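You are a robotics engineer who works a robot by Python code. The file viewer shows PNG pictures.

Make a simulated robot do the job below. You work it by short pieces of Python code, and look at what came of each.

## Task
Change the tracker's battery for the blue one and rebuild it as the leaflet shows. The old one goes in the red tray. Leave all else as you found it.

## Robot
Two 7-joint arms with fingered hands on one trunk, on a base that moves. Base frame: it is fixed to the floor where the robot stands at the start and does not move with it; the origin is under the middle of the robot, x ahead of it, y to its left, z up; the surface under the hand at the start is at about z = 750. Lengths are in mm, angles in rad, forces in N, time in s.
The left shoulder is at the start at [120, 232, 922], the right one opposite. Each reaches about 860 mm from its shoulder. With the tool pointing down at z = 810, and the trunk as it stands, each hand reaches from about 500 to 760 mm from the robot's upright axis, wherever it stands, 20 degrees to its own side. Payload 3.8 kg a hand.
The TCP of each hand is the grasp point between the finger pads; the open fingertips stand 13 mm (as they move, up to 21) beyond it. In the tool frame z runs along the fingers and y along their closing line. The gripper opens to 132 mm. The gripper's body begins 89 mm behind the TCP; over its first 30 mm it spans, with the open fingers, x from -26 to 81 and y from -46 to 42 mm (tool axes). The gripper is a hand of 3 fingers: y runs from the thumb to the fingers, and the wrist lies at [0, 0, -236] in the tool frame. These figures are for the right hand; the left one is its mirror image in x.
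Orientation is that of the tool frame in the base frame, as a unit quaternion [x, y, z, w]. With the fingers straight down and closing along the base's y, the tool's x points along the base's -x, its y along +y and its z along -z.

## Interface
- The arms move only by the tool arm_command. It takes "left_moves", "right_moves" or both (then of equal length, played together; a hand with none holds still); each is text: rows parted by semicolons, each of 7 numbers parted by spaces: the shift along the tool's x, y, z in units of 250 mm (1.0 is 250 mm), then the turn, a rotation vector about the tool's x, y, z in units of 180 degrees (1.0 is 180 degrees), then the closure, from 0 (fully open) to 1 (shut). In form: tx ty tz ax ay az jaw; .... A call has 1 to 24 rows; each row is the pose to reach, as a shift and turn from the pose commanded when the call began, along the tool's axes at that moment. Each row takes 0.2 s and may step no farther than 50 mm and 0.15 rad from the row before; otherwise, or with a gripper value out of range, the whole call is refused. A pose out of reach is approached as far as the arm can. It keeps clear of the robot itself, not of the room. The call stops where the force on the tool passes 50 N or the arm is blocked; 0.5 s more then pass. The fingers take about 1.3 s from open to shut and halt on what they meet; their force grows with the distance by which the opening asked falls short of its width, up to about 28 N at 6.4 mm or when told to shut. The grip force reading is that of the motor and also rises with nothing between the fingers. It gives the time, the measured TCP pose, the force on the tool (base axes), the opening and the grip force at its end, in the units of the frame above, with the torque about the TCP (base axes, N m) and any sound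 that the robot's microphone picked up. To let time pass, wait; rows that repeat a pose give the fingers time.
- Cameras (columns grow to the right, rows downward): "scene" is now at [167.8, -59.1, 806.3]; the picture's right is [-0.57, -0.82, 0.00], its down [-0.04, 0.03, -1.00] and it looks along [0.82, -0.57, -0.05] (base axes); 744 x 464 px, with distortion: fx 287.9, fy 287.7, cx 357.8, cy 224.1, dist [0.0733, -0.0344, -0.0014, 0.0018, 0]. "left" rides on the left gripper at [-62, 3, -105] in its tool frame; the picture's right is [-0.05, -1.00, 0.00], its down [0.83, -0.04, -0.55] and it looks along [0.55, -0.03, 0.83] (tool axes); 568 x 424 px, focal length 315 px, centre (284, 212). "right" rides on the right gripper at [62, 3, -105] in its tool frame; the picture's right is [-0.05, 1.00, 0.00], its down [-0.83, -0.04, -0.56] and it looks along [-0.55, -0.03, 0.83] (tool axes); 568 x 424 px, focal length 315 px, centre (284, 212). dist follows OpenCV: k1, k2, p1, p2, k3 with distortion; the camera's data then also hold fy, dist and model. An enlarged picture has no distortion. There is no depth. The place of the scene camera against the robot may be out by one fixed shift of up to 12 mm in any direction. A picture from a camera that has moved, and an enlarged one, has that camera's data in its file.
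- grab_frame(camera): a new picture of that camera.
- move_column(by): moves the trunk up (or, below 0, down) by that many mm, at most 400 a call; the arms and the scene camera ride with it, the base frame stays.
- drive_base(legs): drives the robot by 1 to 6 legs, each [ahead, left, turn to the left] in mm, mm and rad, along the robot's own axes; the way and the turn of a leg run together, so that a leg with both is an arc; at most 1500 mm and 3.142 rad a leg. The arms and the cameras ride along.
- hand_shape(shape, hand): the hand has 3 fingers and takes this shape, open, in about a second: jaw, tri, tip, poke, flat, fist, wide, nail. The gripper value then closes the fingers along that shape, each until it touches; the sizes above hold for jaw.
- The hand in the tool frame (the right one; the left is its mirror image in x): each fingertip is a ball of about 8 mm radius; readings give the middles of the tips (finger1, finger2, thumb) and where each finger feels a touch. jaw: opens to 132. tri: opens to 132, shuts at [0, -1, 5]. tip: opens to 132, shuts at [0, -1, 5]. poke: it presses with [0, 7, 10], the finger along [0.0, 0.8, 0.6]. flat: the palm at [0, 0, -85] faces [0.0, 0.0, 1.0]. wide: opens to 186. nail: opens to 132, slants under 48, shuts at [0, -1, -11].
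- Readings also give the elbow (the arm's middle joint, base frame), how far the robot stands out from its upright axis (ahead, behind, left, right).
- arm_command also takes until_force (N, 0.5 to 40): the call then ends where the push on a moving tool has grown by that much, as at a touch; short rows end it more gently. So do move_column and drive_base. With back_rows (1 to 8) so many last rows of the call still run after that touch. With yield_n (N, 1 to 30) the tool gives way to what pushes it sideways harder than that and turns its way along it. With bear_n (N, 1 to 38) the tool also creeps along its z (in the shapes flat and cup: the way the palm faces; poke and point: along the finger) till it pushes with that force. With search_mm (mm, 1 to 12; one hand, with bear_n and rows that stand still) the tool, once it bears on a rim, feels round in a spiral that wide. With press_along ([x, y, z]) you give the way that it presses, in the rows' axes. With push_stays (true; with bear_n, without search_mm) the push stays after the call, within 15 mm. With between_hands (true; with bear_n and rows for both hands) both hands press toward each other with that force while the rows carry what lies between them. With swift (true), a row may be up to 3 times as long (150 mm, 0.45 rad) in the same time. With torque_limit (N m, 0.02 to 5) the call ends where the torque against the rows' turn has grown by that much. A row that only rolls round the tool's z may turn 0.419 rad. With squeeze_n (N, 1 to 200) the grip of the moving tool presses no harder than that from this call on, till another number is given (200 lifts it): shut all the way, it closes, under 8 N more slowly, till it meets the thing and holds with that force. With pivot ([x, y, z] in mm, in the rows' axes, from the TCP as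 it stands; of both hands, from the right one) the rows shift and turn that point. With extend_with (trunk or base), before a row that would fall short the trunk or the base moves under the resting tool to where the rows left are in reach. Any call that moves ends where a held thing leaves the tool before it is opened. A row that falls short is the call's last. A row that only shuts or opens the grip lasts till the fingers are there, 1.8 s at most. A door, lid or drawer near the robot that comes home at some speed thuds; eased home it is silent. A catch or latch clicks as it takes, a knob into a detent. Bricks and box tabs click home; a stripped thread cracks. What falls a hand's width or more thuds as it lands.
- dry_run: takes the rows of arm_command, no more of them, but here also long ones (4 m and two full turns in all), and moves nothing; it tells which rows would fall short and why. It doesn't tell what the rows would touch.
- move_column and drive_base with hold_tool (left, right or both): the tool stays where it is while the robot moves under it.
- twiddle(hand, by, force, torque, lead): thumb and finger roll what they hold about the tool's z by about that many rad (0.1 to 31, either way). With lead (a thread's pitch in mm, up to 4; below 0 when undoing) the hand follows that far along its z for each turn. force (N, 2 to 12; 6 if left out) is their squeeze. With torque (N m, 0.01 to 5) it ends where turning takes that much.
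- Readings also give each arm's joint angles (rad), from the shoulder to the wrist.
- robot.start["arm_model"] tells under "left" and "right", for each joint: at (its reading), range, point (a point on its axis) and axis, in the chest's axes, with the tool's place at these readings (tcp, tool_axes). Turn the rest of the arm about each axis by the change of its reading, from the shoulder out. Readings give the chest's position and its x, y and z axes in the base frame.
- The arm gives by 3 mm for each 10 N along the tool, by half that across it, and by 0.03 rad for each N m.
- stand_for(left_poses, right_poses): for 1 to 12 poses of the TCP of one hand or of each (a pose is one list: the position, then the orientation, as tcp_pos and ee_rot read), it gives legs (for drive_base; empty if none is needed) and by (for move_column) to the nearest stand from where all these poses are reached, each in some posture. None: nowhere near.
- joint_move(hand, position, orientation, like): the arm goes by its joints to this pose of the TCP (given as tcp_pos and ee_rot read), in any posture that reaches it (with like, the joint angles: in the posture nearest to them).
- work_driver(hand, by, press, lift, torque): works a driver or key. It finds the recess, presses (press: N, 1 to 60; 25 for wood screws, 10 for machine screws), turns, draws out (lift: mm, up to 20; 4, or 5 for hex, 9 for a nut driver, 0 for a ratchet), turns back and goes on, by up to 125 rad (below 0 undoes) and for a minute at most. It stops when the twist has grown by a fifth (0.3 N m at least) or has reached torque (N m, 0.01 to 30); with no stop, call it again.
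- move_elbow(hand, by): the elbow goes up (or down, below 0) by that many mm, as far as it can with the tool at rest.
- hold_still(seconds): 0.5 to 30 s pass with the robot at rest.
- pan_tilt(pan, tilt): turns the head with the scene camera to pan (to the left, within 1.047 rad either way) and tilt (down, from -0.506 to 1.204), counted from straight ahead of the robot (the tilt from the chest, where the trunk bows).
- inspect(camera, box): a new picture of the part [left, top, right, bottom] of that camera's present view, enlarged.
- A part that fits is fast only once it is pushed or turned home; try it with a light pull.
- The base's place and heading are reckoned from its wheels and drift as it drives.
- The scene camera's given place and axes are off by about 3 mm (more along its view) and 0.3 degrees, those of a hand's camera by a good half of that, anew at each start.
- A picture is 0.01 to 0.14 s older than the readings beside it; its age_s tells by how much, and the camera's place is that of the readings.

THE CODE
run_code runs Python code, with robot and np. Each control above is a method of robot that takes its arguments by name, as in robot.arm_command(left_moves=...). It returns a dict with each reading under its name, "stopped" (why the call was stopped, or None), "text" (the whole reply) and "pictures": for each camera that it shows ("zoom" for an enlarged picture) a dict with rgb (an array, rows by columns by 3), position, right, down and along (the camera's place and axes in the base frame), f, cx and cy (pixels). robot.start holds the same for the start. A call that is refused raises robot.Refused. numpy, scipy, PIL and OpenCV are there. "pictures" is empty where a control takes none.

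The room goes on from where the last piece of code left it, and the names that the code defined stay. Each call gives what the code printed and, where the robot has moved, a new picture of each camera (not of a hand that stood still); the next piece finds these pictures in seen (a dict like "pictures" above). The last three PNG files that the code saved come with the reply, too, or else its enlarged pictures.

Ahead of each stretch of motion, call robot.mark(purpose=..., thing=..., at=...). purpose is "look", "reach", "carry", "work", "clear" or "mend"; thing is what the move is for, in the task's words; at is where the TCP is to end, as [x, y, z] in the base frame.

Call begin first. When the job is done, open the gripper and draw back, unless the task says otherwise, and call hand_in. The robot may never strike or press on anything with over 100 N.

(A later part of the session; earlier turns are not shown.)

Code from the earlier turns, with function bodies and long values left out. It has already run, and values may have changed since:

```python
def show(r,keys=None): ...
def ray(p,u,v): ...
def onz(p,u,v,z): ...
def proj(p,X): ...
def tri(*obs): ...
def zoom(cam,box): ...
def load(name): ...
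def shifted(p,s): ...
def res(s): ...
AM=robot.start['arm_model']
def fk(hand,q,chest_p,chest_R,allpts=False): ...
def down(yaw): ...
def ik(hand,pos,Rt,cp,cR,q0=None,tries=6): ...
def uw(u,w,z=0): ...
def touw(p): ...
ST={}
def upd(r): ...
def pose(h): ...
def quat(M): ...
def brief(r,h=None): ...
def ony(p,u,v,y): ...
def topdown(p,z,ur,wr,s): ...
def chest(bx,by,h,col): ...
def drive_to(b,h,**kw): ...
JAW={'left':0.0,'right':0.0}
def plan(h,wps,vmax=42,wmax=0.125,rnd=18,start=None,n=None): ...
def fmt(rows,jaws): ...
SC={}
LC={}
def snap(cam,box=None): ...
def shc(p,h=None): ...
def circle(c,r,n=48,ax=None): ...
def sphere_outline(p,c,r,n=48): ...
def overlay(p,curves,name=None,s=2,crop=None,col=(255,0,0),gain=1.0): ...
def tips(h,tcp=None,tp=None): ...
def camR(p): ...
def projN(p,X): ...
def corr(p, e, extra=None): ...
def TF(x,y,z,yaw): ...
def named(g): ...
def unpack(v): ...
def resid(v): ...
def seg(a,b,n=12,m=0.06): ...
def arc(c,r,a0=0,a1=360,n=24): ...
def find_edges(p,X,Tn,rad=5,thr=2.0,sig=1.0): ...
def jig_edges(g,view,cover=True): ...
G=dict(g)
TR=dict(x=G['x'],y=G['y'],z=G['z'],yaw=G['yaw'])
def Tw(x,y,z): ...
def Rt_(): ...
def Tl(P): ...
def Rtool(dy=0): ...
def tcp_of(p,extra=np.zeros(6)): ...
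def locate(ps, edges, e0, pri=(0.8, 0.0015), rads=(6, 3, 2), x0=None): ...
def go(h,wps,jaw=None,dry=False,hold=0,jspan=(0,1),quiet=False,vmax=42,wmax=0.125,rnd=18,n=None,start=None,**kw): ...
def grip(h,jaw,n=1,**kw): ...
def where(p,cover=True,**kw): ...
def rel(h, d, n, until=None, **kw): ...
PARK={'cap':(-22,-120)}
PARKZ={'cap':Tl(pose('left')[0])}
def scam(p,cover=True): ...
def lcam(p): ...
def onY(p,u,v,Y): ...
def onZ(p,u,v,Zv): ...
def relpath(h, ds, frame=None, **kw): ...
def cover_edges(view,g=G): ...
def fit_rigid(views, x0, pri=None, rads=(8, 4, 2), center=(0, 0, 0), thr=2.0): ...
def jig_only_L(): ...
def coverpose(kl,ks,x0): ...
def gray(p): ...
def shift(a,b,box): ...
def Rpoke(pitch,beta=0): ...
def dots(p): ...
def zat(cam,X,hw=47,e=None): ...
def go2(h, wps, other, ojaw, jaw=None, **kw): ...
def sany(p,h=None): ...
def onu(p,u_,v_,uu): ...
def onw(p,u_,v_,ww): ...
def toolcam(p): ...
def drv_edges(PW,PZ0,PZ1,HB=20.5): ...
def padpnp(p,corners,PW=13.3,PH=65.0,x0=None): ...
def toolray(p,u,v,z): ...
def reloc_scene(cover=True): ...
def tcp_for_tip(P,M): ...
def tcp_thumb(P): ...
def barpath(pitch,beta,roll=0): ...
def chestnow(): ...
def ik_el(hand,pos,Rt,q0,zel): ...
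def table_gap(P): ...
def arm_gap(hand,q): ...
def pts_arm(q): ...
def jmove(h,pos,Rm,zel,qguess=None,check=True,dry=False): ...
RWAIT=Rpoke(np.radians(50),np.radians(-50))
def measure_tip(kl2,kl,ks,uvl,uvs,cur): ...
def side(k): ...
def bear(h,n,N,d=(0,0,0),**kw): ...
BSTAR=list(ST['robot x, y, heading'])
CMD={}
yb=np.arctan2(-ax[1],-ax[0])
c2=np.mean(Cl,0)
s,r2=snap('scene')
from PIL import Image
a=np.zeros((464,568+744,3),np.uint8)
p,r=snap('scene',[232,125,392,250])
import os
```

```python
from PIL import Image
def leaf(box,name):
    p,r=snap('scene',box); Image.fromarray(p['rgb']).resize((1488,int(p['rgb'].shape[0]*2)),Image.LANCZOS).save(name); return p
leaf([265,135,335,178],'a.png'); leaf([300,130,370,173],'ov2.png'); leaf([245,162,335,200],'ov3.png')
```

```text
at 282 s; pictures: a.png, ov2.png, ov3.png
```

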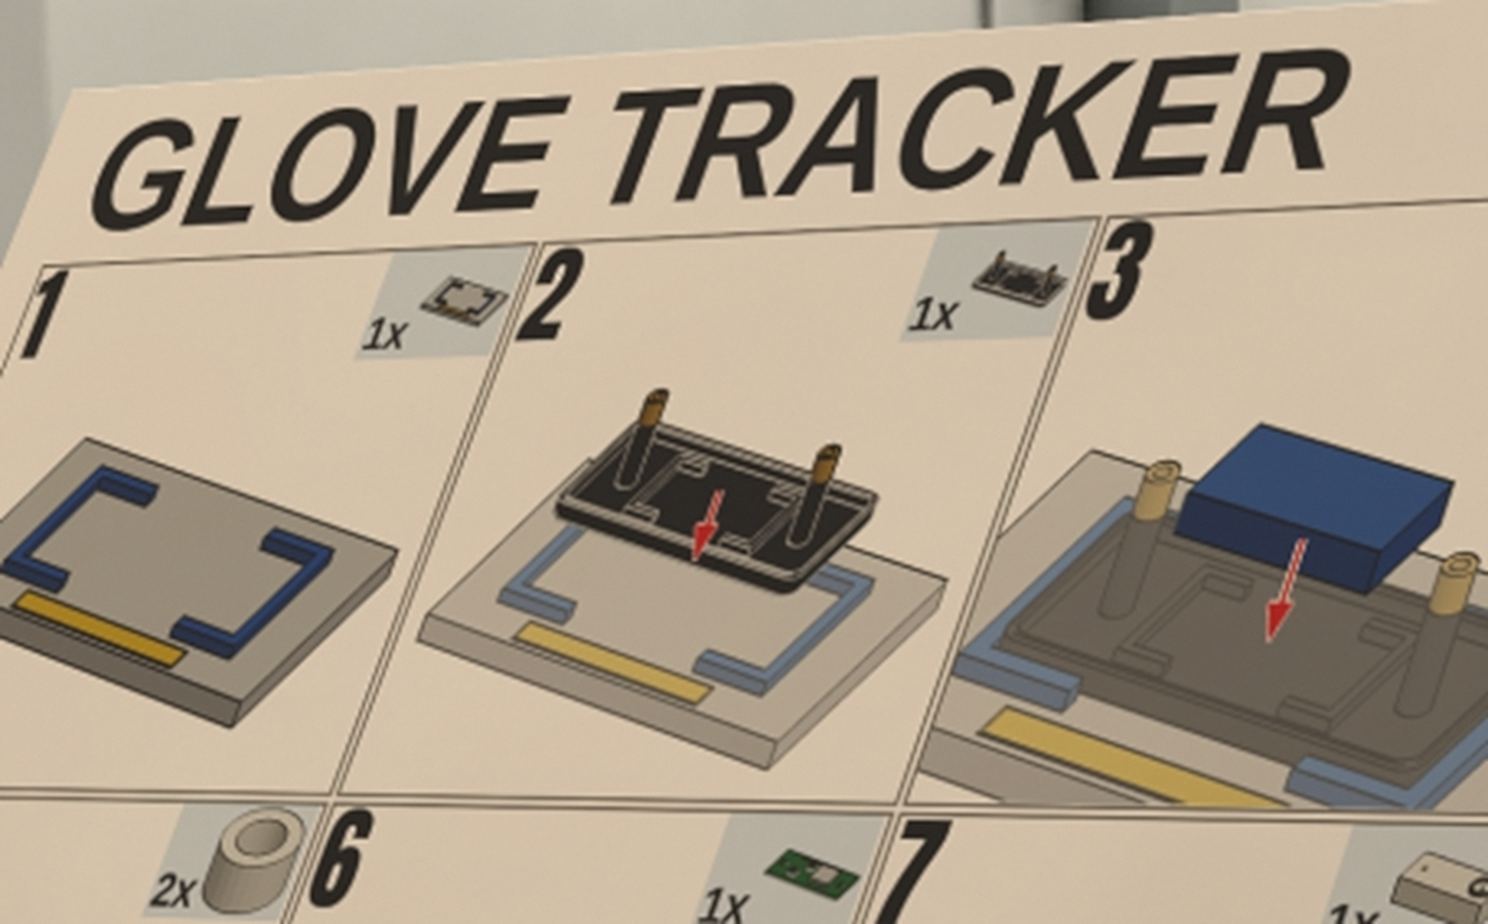

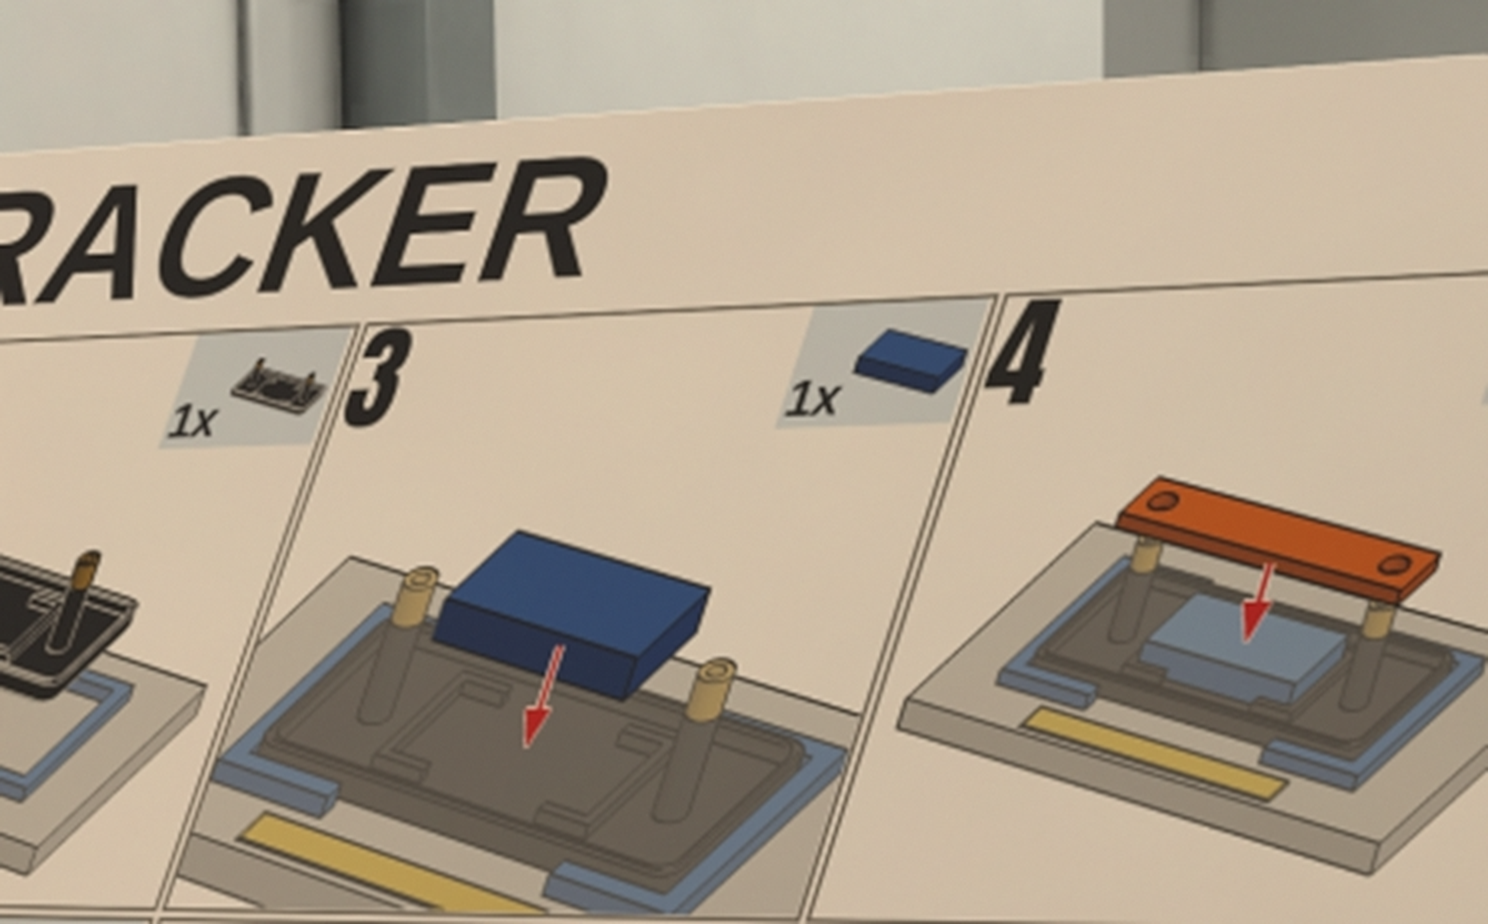

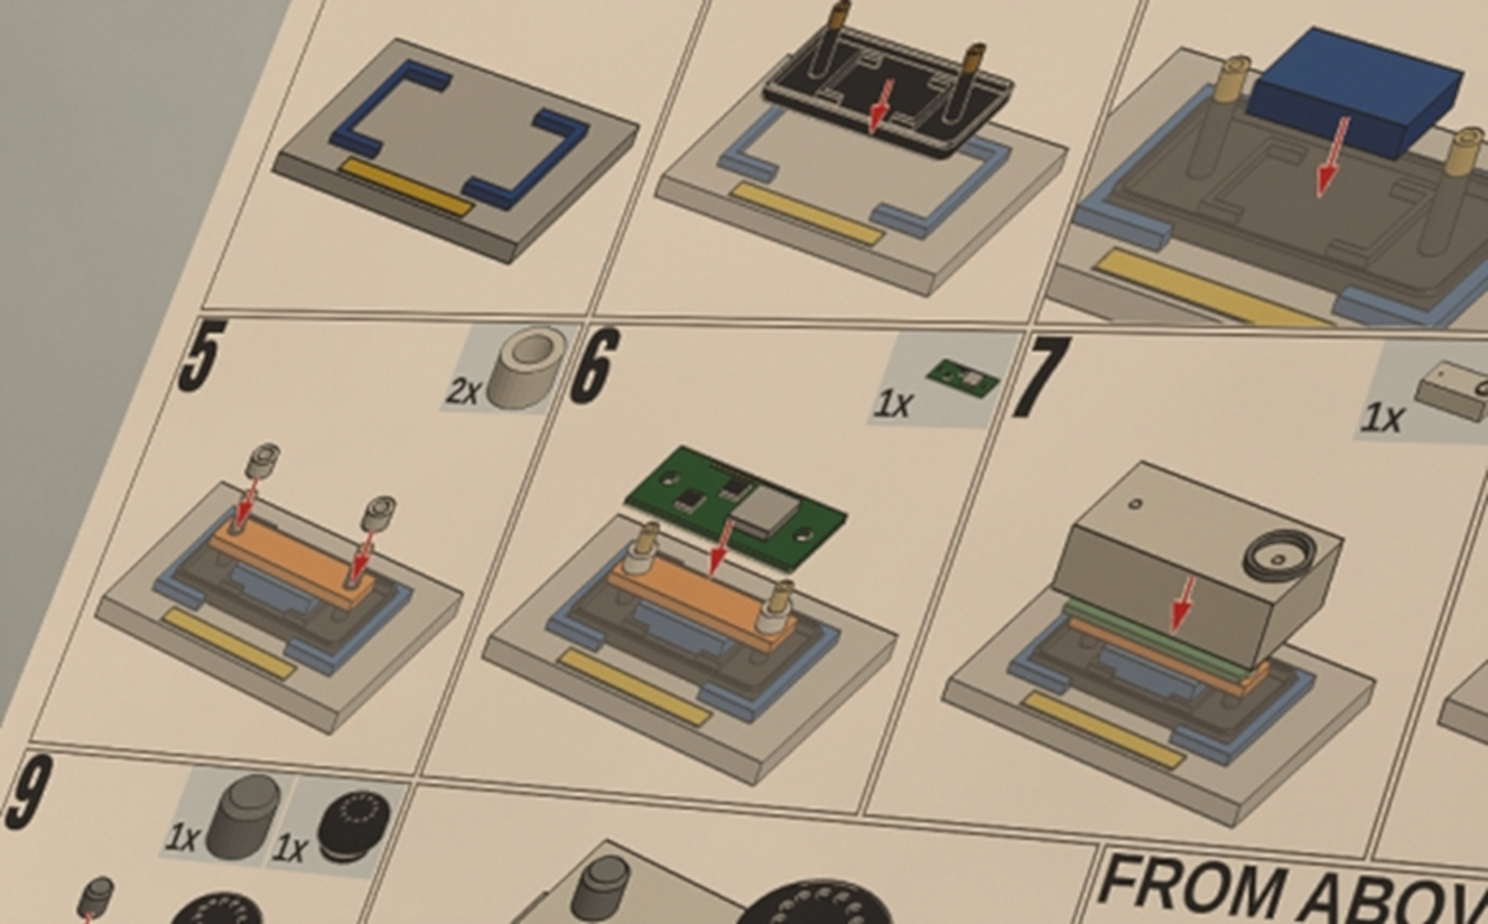

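```python
print(ST['left_fingertips'], ST['left_grip_width'])
robot.mark(purpose='reach',thing='blue battery',at=[514.4,493.6,776])
r=rel('left',np.array([0,0,-7.0]),3,until=3)
```

```text
[[-11.5, 29.5, 5.5], [11.8, 30.7, 5.3], [0.4, -31.8, 4.4]] 46.3
t=282.5 stopped=None
 left: p=[512.5, 491.3, 776.4] yaw=1.260 z=[-0.004, -0.001, -1.0] F=[-0.3, 0.0, -0.8] T=[0.0, -0.01, -0.01] w=46.3 gf=0.0 q=[1.845, 2.478, -1.911, 2.016, -1.386, 1.073, -0.099]
  left joints allow a turn about the tool's z of: [2.793, -3.142] | stops so far: 2
  in tracker [-679.61 -639.63    8.29]
at 283 s; pictures: scene, left
```

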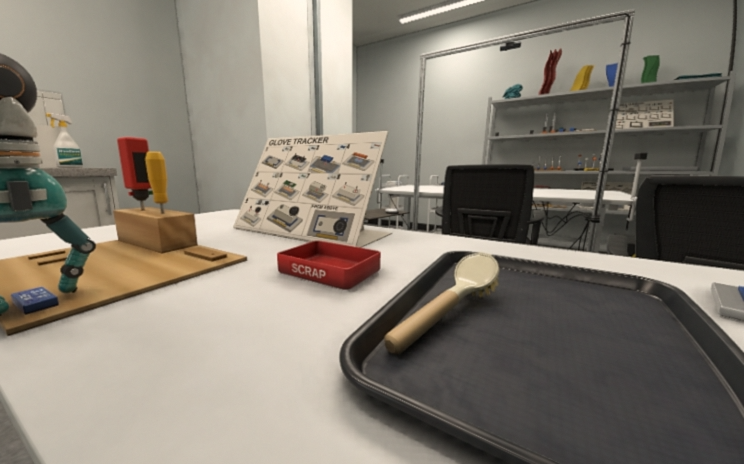

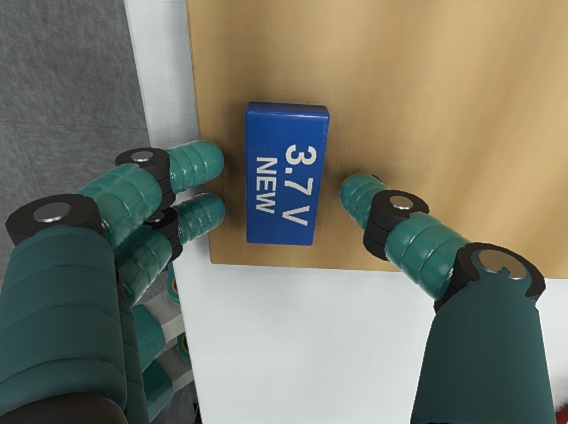

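```python
r=grip('left',0.86,squeeze_n=8)
SC['Y']=snap('scene',[0,262,100,325])[0]; LC['Y']=snap('left',[160,90,410,277])[0]; side('Y')
```

```text
t=283.5 stopped=None
 left: p=[512.4, 491.4, 776.2] yaw=1.260 z=[-0.004, 0.002, -1.0] F=[0.6, -0.9, 0.1] T=[0.0, -0.04, -0.01] w=28.0 gf=7.8 q=[1.845, 2.478, -1.911, 2.016, -1.388, 1.073, -0.099]
  left_touch: [[-11.1, 15.0, 4.4], [11.7, 15.3, 5.3], [-0.1, -15.1, 3.6]] | left joints allow a turn about the tool's z of: [2.793, -3.142] | stops so far: 2
  tips [[-12.1, 22.2, 4.9], [12.0, 22.1, 5.1], [-0.5, -20.7, 3.9]]
at 284 s; pictures: scene, left, ov.png
```

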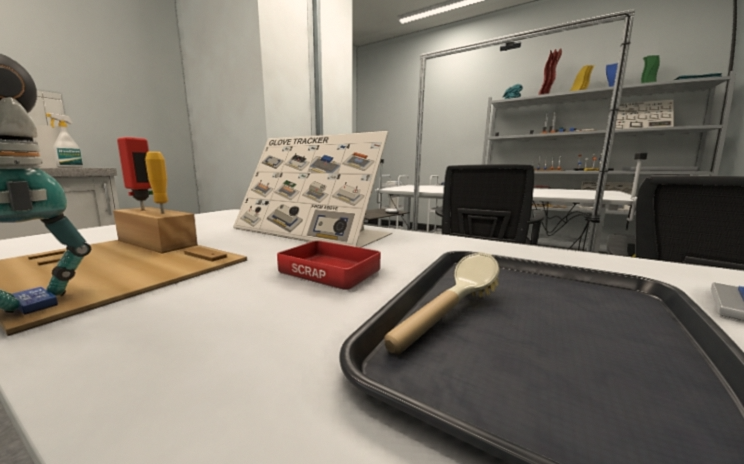

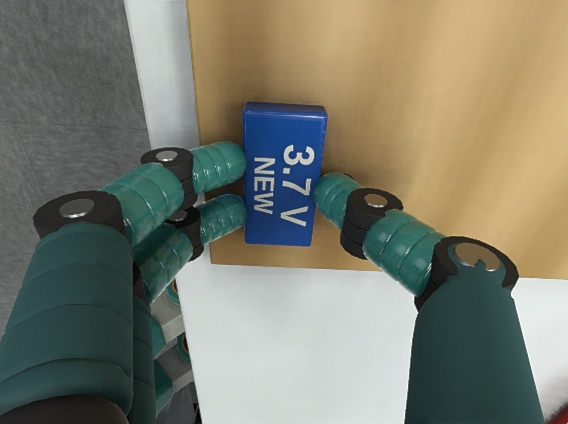

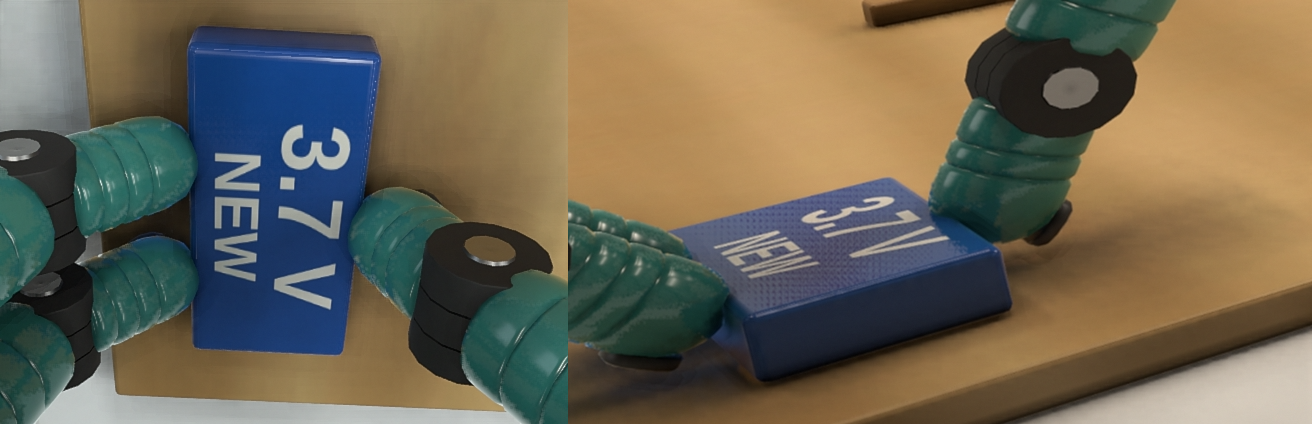

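```python
p0,M0=CMD['left']
d=uw(22,10,0)-uw(0,0,0)
wps=[(p0+[0,0,20],M0),(p0+d+[0,0,80],M0)]
go('left',wps,dry=True)
print(BSTAR, RWAIT, pose('right'))
```

```text
5 rows every row is in reach
left fingertips at the last pose, as now bent (base frame): [[513.0, 527.0, 850.0], [506.0, 505.0, 850.0], [550.0, 503.0, 851.0]]
[113.9, -40.4, -0.894] [[ 0.32 -0.73  0.61]
 [-0.95 -0.24  0.2 ]
 [-0.   -0.64 -0.77]] (array([ 402.3, -370.1,  958.4]), array([[ 0.75, -0.51,  0.43],
       [-0.67, -0.57,  0.48],
       [-0.  , -0.64, -0.77]]))
at 284 s; pictures: scene
```

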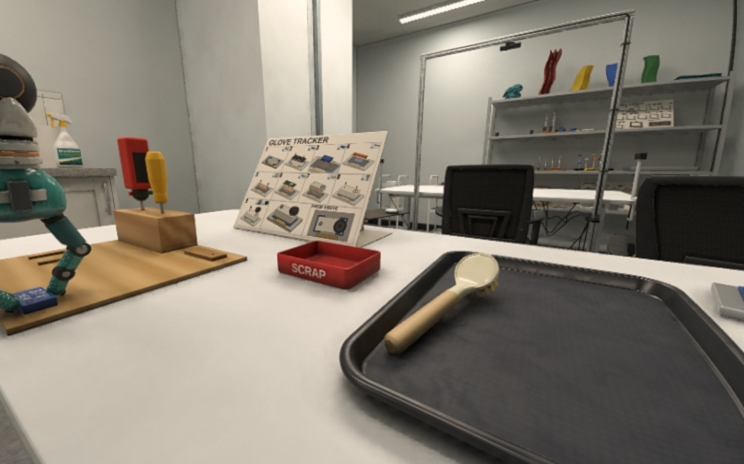

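```python
robot.mark(purpose='carry',thing='blue battery',at=wps[-1][0].tolist())
r=go('left',wps)
print(r['left_elbow'], r['right_elbow'])
```

```text
t=284.9 stopped=None
 left: p=[530.1, 508.2, 854.2] yaw=1.260 z=[-0.004, 0.002, -1.0] F=[-0.2, 0.2, -0.9] T=[0.0, 0.0, -0.02] w=27.3 gf=8.4 q=[1.841, 2.52, -1.676, 1.916, -1.271, 1.318, -0.19]
  left_touch: [[-11.2, 15.1, 5.1], [10.7, 14.6, 4.9], [-0.3, -14.6, 5.3]] | left joints allow a turn about the tool's z of: [2.793, -3.316] | stops so far: 2
  err [-0.65 -3.22 -1.8 ] [0.0021, 0.004, 0.0015] in tracker [-703.23 -633.5    86.09] tips [[-11.9, 21.4, 5.5], [11.7, 21.6, 4.4], [0.3, -21.8, 4.3]] chest z 1045.8
[241.5, 515.0, 1157.4] [9.0, -531.7, 1122.9]
at 285 s; pictures: scene, left
```

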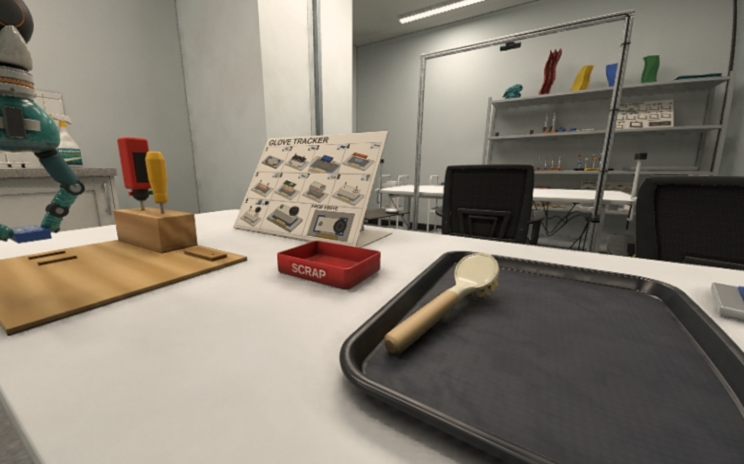

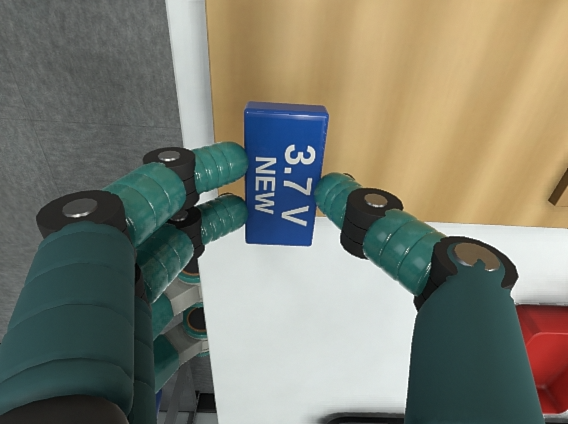

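```python
robot.mark(purpose='carry',thing='blue battery',at=[745,165,854])
r=drive_to(BSTAR,BSTAR[2]); CMD={}
brief(r)
r=upd(robot.pan_tilt(pan=0.39,tilt=0.3))
p=reloc_scene()
print('left in tracker',Tl(pose('left')[0]),'right',Tl(pose('right')[0]))
```

```text
leg [ 63.98 -35.66] -0.53
at [113.9, -39.9, -0.893] wanted [113.9, -40.4] -0.894
t=287.1 stopped=None
 left: p=[743.1, 154.9, 856.1] yaw=0.735 z=[0.002, -0.006, -1.0] F=[-0.7, 0.1, -0.3] T=[0.01, 0.0, 0.01] w=27.3 gf=7.8 q=[1.845, 2.524, -1.679, 1.918, -1.269, 1.311, -0.194]
 right: p=[190.7, -540.8, 957.9] yaw=1.886 z=[0.61, 0.201, -0.767] F=[-0.6, 0.0, -0.3] T=[-0.04, 0.01, -0.01] w=109.3 gf=0.0 q=[2.716, 2.032, -2.054, 2.159, -0.92, 1.04, -0.696]
  left_touch: [[-10.6, 14.4, 5.1], [12.2, 14.7, 5.1], [-0.3, -15.8, 4.6]] | stops so far: 2
fit [6.26, -0.13, -0.1] [-0.0004, 0.0003, -0.0078] n [158] rms 0.78
{'x': np.float64(697.6769021799471), 'y': np.float64(-427.982953837232), 'z': np.float64(768.1148753096533), 'yaw': np.float64(-2.1302809476054936)}
left in tracker [-518.22 -270.7    88.09] right [ 364.61 -369.85  189.89]
at 288 s; pictures: scene, right, left, ov.png
```

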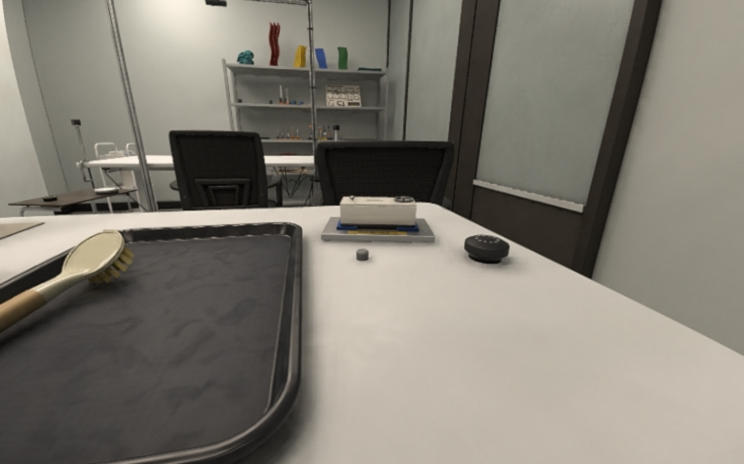

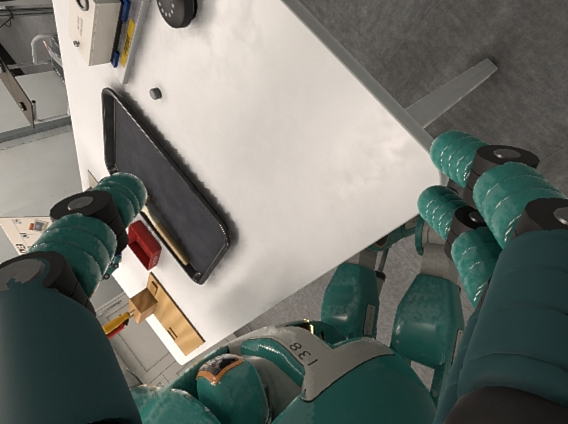

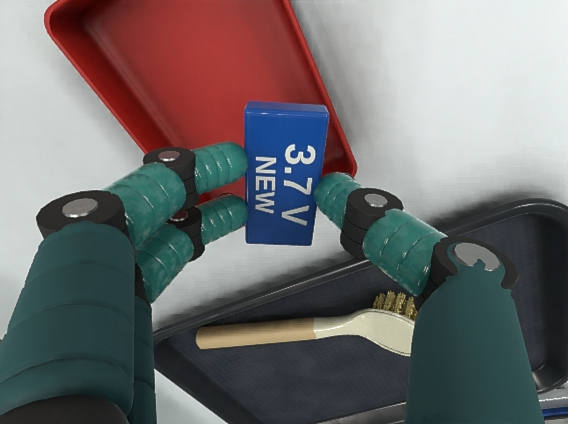

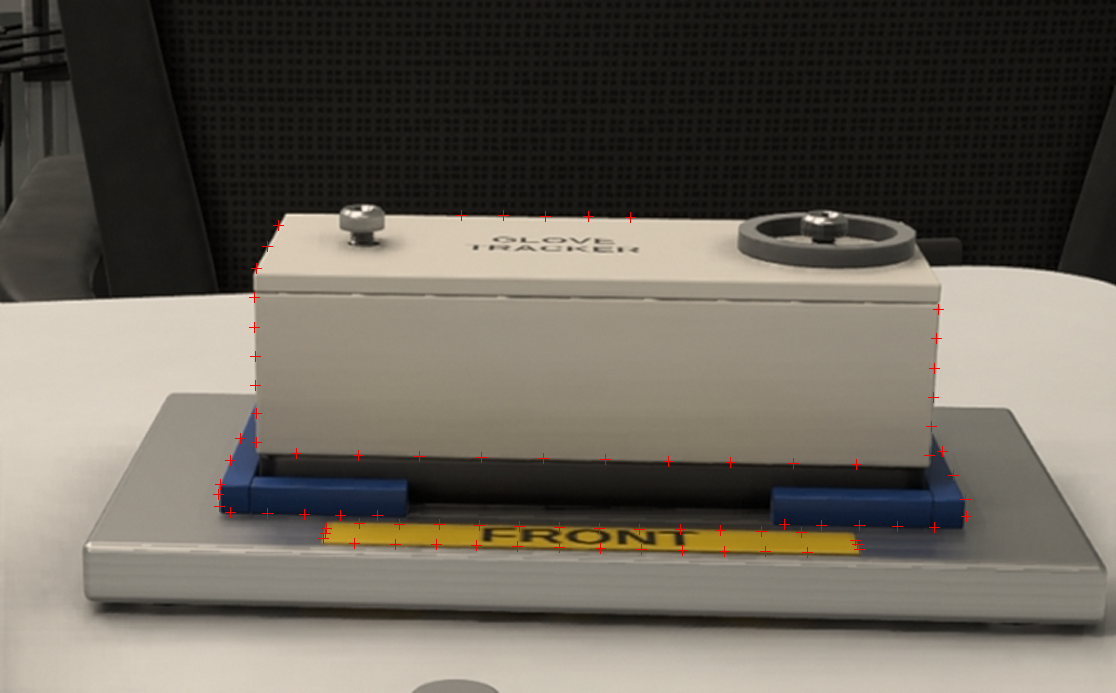

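```python
print('robot axis in tracker',Tl(np.array([113.9,-39.9,0])))
for u,w in [(-402,278),(-402,500),(-402,800),(-80,420),(-80,810),(0,278)]:
    print(u,w,Tl(uw(u,w,753)))
print(ST['left_joint angles'],ST['left_elbow'],PARK,PARKZ)
```

```text
robot axis in tracker [ -19.07 -700.74 -768.11]
-402 278 [ 331.42 -452.38  -15.11]
-402 500 [ 278.33 -236.82  -15.11]
-402 800 [206.58  54.47 -15.11]
-80 420 [ -15.2  -391.51  -15.11]
-80 810 [-108.46  -12.82  -15.11]
0 278 [ -58.92 -548.52  -15.11]
[1.845, 2.524, -1.679, 1.918, -1.269, 1.311, -0.194] [494.5, 307.3, 1157.5] {'cap': (-22, -120), 'dial': (150, -105)} {'cap': array([ -23.17, -119.89,   -2.41]), 'dial': array([ 150.31, -107.25,    6.09])}
at 288 s; pictures: none, as the robot has not moved
```

```python
import inspect
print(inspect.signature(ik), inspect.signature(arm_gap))
qL=np.array(ST['left_joint angles']); qR=np.array(ST['right_joint angles'])
m=AM['left']; print(np.array(m['range']).T)
cp,cR=chestnow(); print(cp)
for nm,P_ in dict(bat=(135,-190,-2),bar=(25,-190,-2),pcb=(25,-275,-2),cover=(170,-280,20),cover2=(150,-300,20),trk=(0,0,30),trkhi=(0,0,110)).items():
    for dy in (0,-0.4):
        q,e,el=ik_el('left',Tw(*P_),Rtool(dy),np.array([1.9,1.9,-1.6,1.5,-1.3,1.2,-0.2]),1150)
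        print(nm,dy,np.round(q,2),round(e,2),Tl(el).round(0),'gap',round(arm_gap('left',q)[0]))
for nm,P_ in dict(trk=(0,0,30),trkhi=(0,0,110)).items():
  for dy in (0,np.pi):
    q,e=ik('right',Tw(*P_),Rtool(dy)); print('right',nm,dy,np.round(q,2),round(e,2))
```

```text
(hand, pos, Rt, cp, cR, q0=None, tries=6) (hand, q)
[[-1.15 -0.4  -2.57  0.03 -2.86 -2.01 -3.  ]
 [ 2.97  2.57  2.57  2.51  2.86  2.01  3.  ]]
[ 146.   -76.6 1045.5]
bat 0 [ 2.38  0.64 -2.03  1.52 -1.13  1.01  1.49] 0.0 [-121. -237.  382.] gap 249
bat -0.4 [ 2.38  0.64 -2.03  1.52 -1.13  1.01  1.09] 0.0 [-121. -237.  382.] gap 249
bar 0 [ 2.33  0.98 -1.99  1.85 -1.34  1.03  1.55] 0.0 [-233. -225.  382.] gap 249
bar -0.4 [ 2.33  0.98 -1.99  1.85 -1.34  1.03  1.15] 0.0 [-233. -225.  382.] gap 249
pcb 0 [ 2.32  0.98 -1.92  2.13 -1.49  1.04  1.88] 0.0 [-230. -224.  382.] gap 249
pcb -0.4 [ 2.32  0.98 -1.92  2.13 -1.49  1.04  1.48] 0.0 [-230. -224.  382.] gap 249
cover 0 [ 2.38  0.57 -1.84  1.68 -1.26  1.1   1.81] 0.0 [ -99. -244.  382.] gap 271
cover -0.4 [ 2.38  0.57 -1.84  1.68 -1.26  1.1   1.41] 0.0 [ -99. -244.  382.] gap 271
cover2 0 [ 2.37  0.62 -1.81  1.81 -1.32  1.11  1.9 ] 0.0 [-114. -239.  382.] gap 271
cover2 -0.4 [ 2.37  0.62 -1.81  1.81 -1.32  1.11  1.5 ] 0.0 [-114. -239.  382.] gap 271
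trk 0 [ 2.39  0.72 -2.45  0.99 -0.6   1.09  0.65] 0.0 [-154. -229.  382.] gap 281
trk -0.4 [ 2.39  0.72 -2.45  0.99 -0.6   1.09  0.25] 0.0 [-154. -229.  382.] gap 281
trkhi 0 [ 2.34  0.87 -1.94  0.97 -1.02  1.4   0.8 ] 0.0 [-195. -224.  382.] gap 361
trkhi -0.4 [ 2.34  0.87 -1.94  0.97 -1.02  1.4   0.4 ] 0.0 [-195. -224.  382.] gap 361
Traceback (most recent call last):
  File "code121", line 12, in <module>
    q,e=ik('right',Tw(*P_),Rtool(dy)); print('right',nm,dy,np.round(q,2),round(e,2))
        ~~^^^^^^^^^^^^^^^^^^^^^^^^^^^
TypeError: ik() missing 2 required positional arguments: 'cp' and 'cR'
at 288 s; pictures: none, as the robot has not moved
```

```python
for nm,P_ in dict(trk=(0,0,30),trkhi=(0,0,110),near=(135,-190,0)).items():
  for dy in (0,np.pi):
    q,e=ik('right',Tw(*P_),Rtool(dy),cp,cR); print('right',nm,dy,np.round(q,2),round(e,2))
PARK['bat']=(130,-190)
wps=[(Tw(-200,-200,95),Rtool(-0.15)),(Tw(90,-190,70),Rtool(0)),(Tw(130,-190,40),Rtool(0)),(Tw(130,-190,6),Rtool(0))]
print('yaw now',0.735,'Rtool yaw',TR['yaw']+np.pi)
go('left',wps,dry=True)
```

```text
right trk 0 [ 2.2  -0.11 -1.56  0.19 -1.33  1.26  0.43] 66.08
right trk 3.141592653589793 [ 2.2  -0.11 -1.52  0.19 -1.38  1.26 -2.72] 66.08
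right trkhi 0 [ 2.33 -0.07 -1.6   0.19 -1.23  1.36  0.42] 66.97
right trkhi 3.141592653589793 [ 2.32 -0.07 -1.56  0.19 -1.27  1.36 -2.72] 66.97
right near 0 [ 2.11  0.6  -1.57  1.43 -1.45  1.34  0.94] 0.0
right near 3.141592653589793 [ 2.05  0.59 -1.49  1.43  1.62 -1.39  0.94] 0.0
yaw now 0.735 Rtool yaw 1.0113117059842995
20 rows every row is in reach
left fingertips at the last pose, as now bent (base frame): [[455.0, -415.0, 767.0], [442.0, -436.0, 767.0], [485.0, -449.0, 768.0]]
at 288 s; pictures: scene
```

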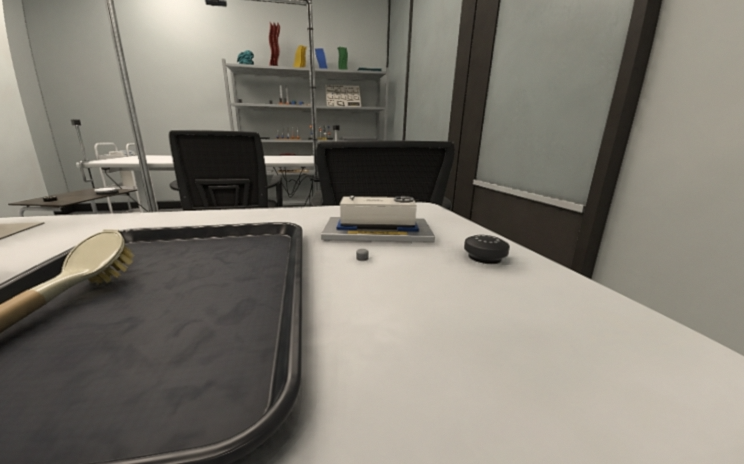

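```python
PARK['bat']=(110,-200)
robot.mark(purpose='carry',thing='blue battery',at=Tw(110,-200,-1.5).tolist())
wps=[(Tw(-200,-215,95),Rtool(-0.15)),(Tw(70,-200,70),Rtool(0)),(Tw(110,-200,38),Rtool(0)),(Tw(110,-200,4),Rtool(0))]
r=go('left',wps)
r=rel('left',np.array([0,0,-9.0]),4,until=2)
SC['Z']=zat('scene',Tw(110,-200,-8),62); LC['Z']=snap('left',[160,90,410,277])[0]; side('Z')
```

```text
t=292.6 stopped=None
 left: p=[467.8, -414.6, 770.8] yaw=1.011 z=[-0.003, 0.001, -1.0] F=[0.2, 0.4, -0.9] T=[-0.02, -0.01, -0.02] w=26.9 gf=7.6 q=[1.963, 0.777, -1.408, 1.649, -1.583, 1.44, 1.637]
  left_touch: [[-11.1, 14.1, 5.6], [12.7, 15.4, 5.3], [-0.4, -15.7, 4.7]] | left joints allow a turn about the tool's z of: [4.538, -1.396] | stops so far: 2
  err [-1.99  0.46 -1.31] [0.0008, 0.0027, -0.0008] in tracker [ 110.66 -201.93    2.69] tips [[-11.9, 21.4, 5.5], [11.7, 21.6, 4.4], [0.7, -20.8, 4.3]] chest z 1045.9
t=293.9 stopped=stopped in row 4 (left hand): the force on the tool changed by as much as was asked; the commanded pose now lies on the row's line, as far along as the tool got
 left: p=[469.1, -415.4, 766.4] yaw=1.011 z=[0.0, 0.0, -1.0] F=[0.4, -0.4, -0.2] T=[0.01, -0.03, -0.01] w=27.1 gf=8.2 q=[1.972, 0.777, -1.433, 1.649, -1.576, 1.419, 1.639]
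  left_touch: [[-10.8, 15.2, 5.9], [12.3, 15.0, 5.4], [-0.3, -14.1, 5.7]] | left joints allow a turn about the tool's z of: [4.538, -1.222] | stops so far: 2 | stopped in row 4 (left hand): the force on the tool changed by as much as was asked; the commanded pose now lies on the row's line, as far along as the tool got
  in tracker [ 110.65 -200.4    -1.71]
at 294 s; pictures: scene, left, ov.png
```

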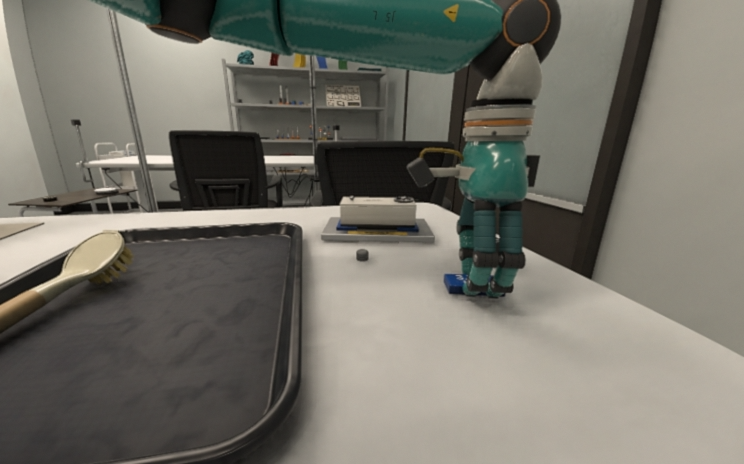

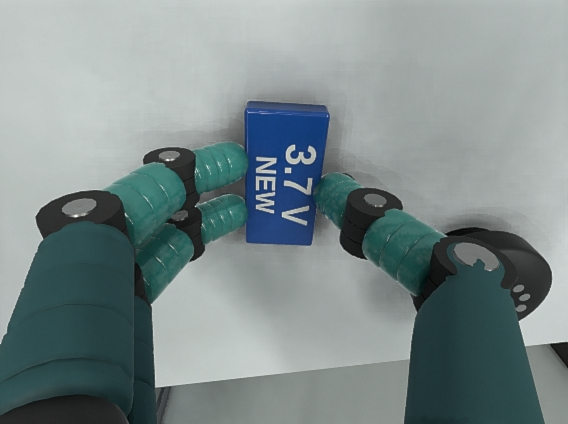

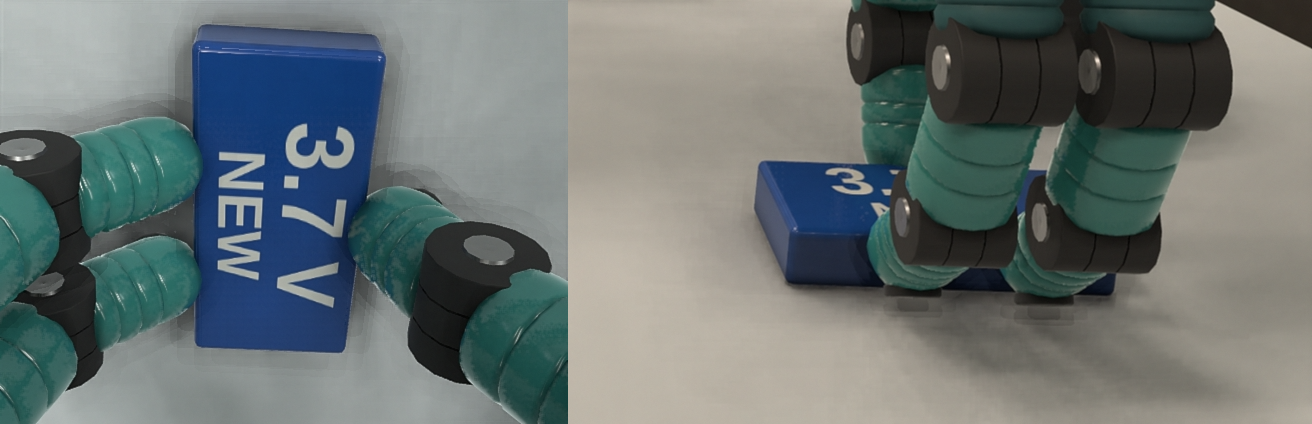

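```python
PARKZ['bat']=Tl(pose('left')[0])
robot.mark(purpose='clear',thing='blue battery',at=Tw(110,-200,30).tolist())
r=grip('left',0.68)
robot.mark(purpose='reach',thing='cover',at=Tw(0,0,38).tolist())
wps=[(Tw(110,-200,35),Rtool(0)),(Tw(70,-130,85),Rtool(0)),(Tw(0,-15,90),Rtool(0)),(Tw(0,0,70),Rtool(0))]
r=go('left',wps,jaw=0.42,jspan=(0.25,0.85))
LC['a']=zat('left',Tw(-10,0,25),150); cur=where(LC['a'])
SC['a']=zat('scene',Tw(0,0,40),62); side('a')
```

```text
t=295.1 stopped=None
 left: p=[469.2, -413.1, 766.4] yaw=1.011 z=[-0.003, 0.001, -1.0] F=[0.0, -0.1, 0.4] T=[-0.03, 0.0, -0.01] w=41.7 gf=0.0 q=[1.97, 0.78, -1.433, 1.653, -1.576, 1.417, 1.639]
  left joints allow a turn about the tool's z of: [4.538, -1.222] | stops so far: 2
  tips [[-11.3, 28.8, 5.2], [12.0, 28.9, 5.1], [-0.3, -30.2, 4.0]]
t=297.4 stopped=None
 left: p=[697.8, -428.4, 838.6] yaw=1.008 z=[-0.001, 0.002, -1.0] F=[0.4, -0.6, -0.5] T=[-0.01, -0.01, -0.03] w=76.1 gf=0.0 q=[2.016, 0.871, -1.356, 0.977, -1.484, 1.569, 0.883]
  left joints allow a turn about the tool's z of: [3.84, -2.094] | stops so far: 2
  err [ 0.12 -0.42  0.49] [0.0017, 0.001, -0.0035] in tracker [ 0.29  0.33 70.49] tips [[-11.7, 46.4, 5.1], [12.1, 46.0, 5.3], [-0.3, -46.6, 4.6]] chest z 1045.5
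PnP tcp [ 1.54  0.92 71.4 ] rot [-0.0013, -0.0003, -0.0009] | cam-read [ 1.84  0.19 70.18] | read [ 0.29  0.33 70.49] | n 90 rms 0.27
at 297 s; pictures: scene, left, ov.png
```

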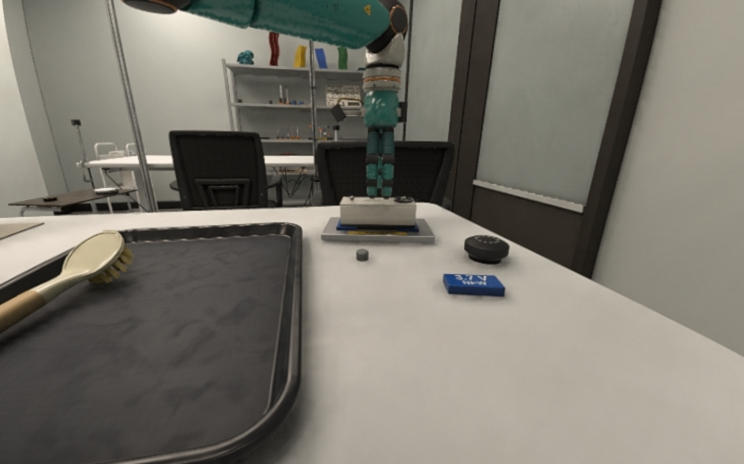

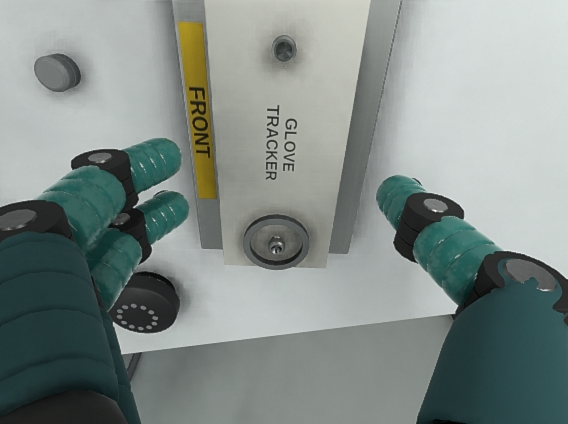

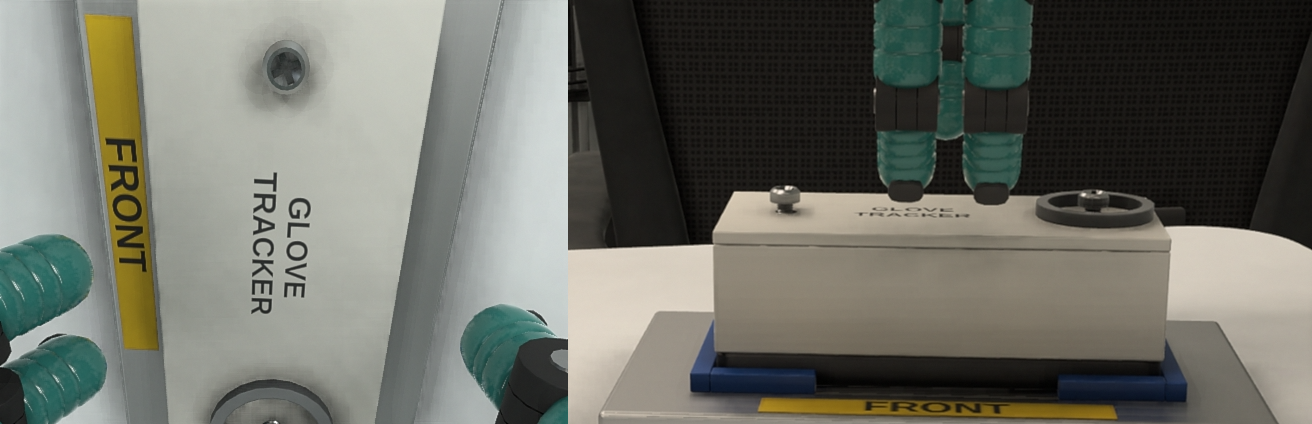

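```python
r=go('left',[(Tw(1.0,0.3,41),Rtool(0))],start=cur,jaw=0.50)
CMD['left']=None
r=grip('left',0.66,squeeze_n=10)
LC['b']=zat('left',Tw(-10,0,25),150); cur=where(LC['b']); GRIPC=cur
SC['b']=zat('scene',Tw(0,0,30),62)
robot.mark(purpose='carry',thing='cover',at=Tw(165,-310,16).tolist())
r=rel('left',np.array([0,0,8.0]),3,until=4)
LC['c']=zat('left',Tw(-10,0,25),150); SC['c']=zat('scene',Tw(0,0,30),62)
Image.fromarray(np.vstack([np.hstack([LC[k]['rgb'],SC[k]['rgb'][:424]]) for k in 'bc'])).save('ov.png')
```

```text
t=298.5 stopped=None
 left: p=[696.3, -428.9, 807.9] yaw=1.008 z=[0.0, 0.0, -1.0] F=[-0.3, 0.0, -0.5] T=[0.0, 0.02, 0.02] w=65.7 gf=0.0 q=[1.97, 0.866, -1.363, 0.993, -1.501, 1.518, 0.894]
  left joints allow a turn about the tool's z of: [3.84, -2.094] | stops so far: 2
  err [-1.1   0.09 -1.21] [0.0, 0.0, -0.0035] in tracker [ 1.51 -0.68 39.79] tips [[-11.9, 40.4, 5.6], [12.0, 41.4, 5.1], [0.6, -42.2, 3.6]] chest z 1045.5
t=299.6 stopped=None
 left: p=[696.6, -428.7, 807.8] yaw=1.011 z=[0.0, 0.0, -1.0] F=[-0.4, 0.0, 0.4] T=[-0.01, -0.02, -0.01] w=53.6 gf=9.9 q=[1.969, 0.867, -1.363, 0.995, -1.501, 1.517, 0.894]
  left_touch: [[-11.9, 30.5, 4.8], [11.6, 29.3, 5.2], [-0.2, -29.2, 4.3]] | left joints allow a turn about the tool's z of: [3.84, -2.094] | stops so far: 2
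  tips [[-12.0, 36.4, 5.1], [12.3, 35.6, 4.9], [0.2, -35.1, 4.0]]
PnP tcp [ 0.67  0.31 42.04] rot [-0.0016, 0.0002, -0.0002] | cam-read [ 1.15 -0.14 39.98] | read [ 1.18 -0.53 39.69] | n 47 rms 1.14
t=300.7 stopped=None
 left: p=[696.7, -428.5, 815.9] yaw=1.011 z=[0.0, 0.0, -1.0] F=[-0.5, -0.1, -0.1] T=[0.01, -0.01, 0.03] w=52.8 gf=10.0 q=[1.983, 0.869, -1.36, 0.991, -1.496, 1.531, 0.894]
  left_touch: [[-11.5, 28.9, 4.3], [10.5, 29.0, 5.2], [-0.2, -28.3, 4.0]] | left joints allow a turn about the tool's z of: [3.84, -2.094] | stops so far: 2
  in tracker [ 0.96 -0.55 47.79]
at 301 s; pictures: scene, left, ov.png
```

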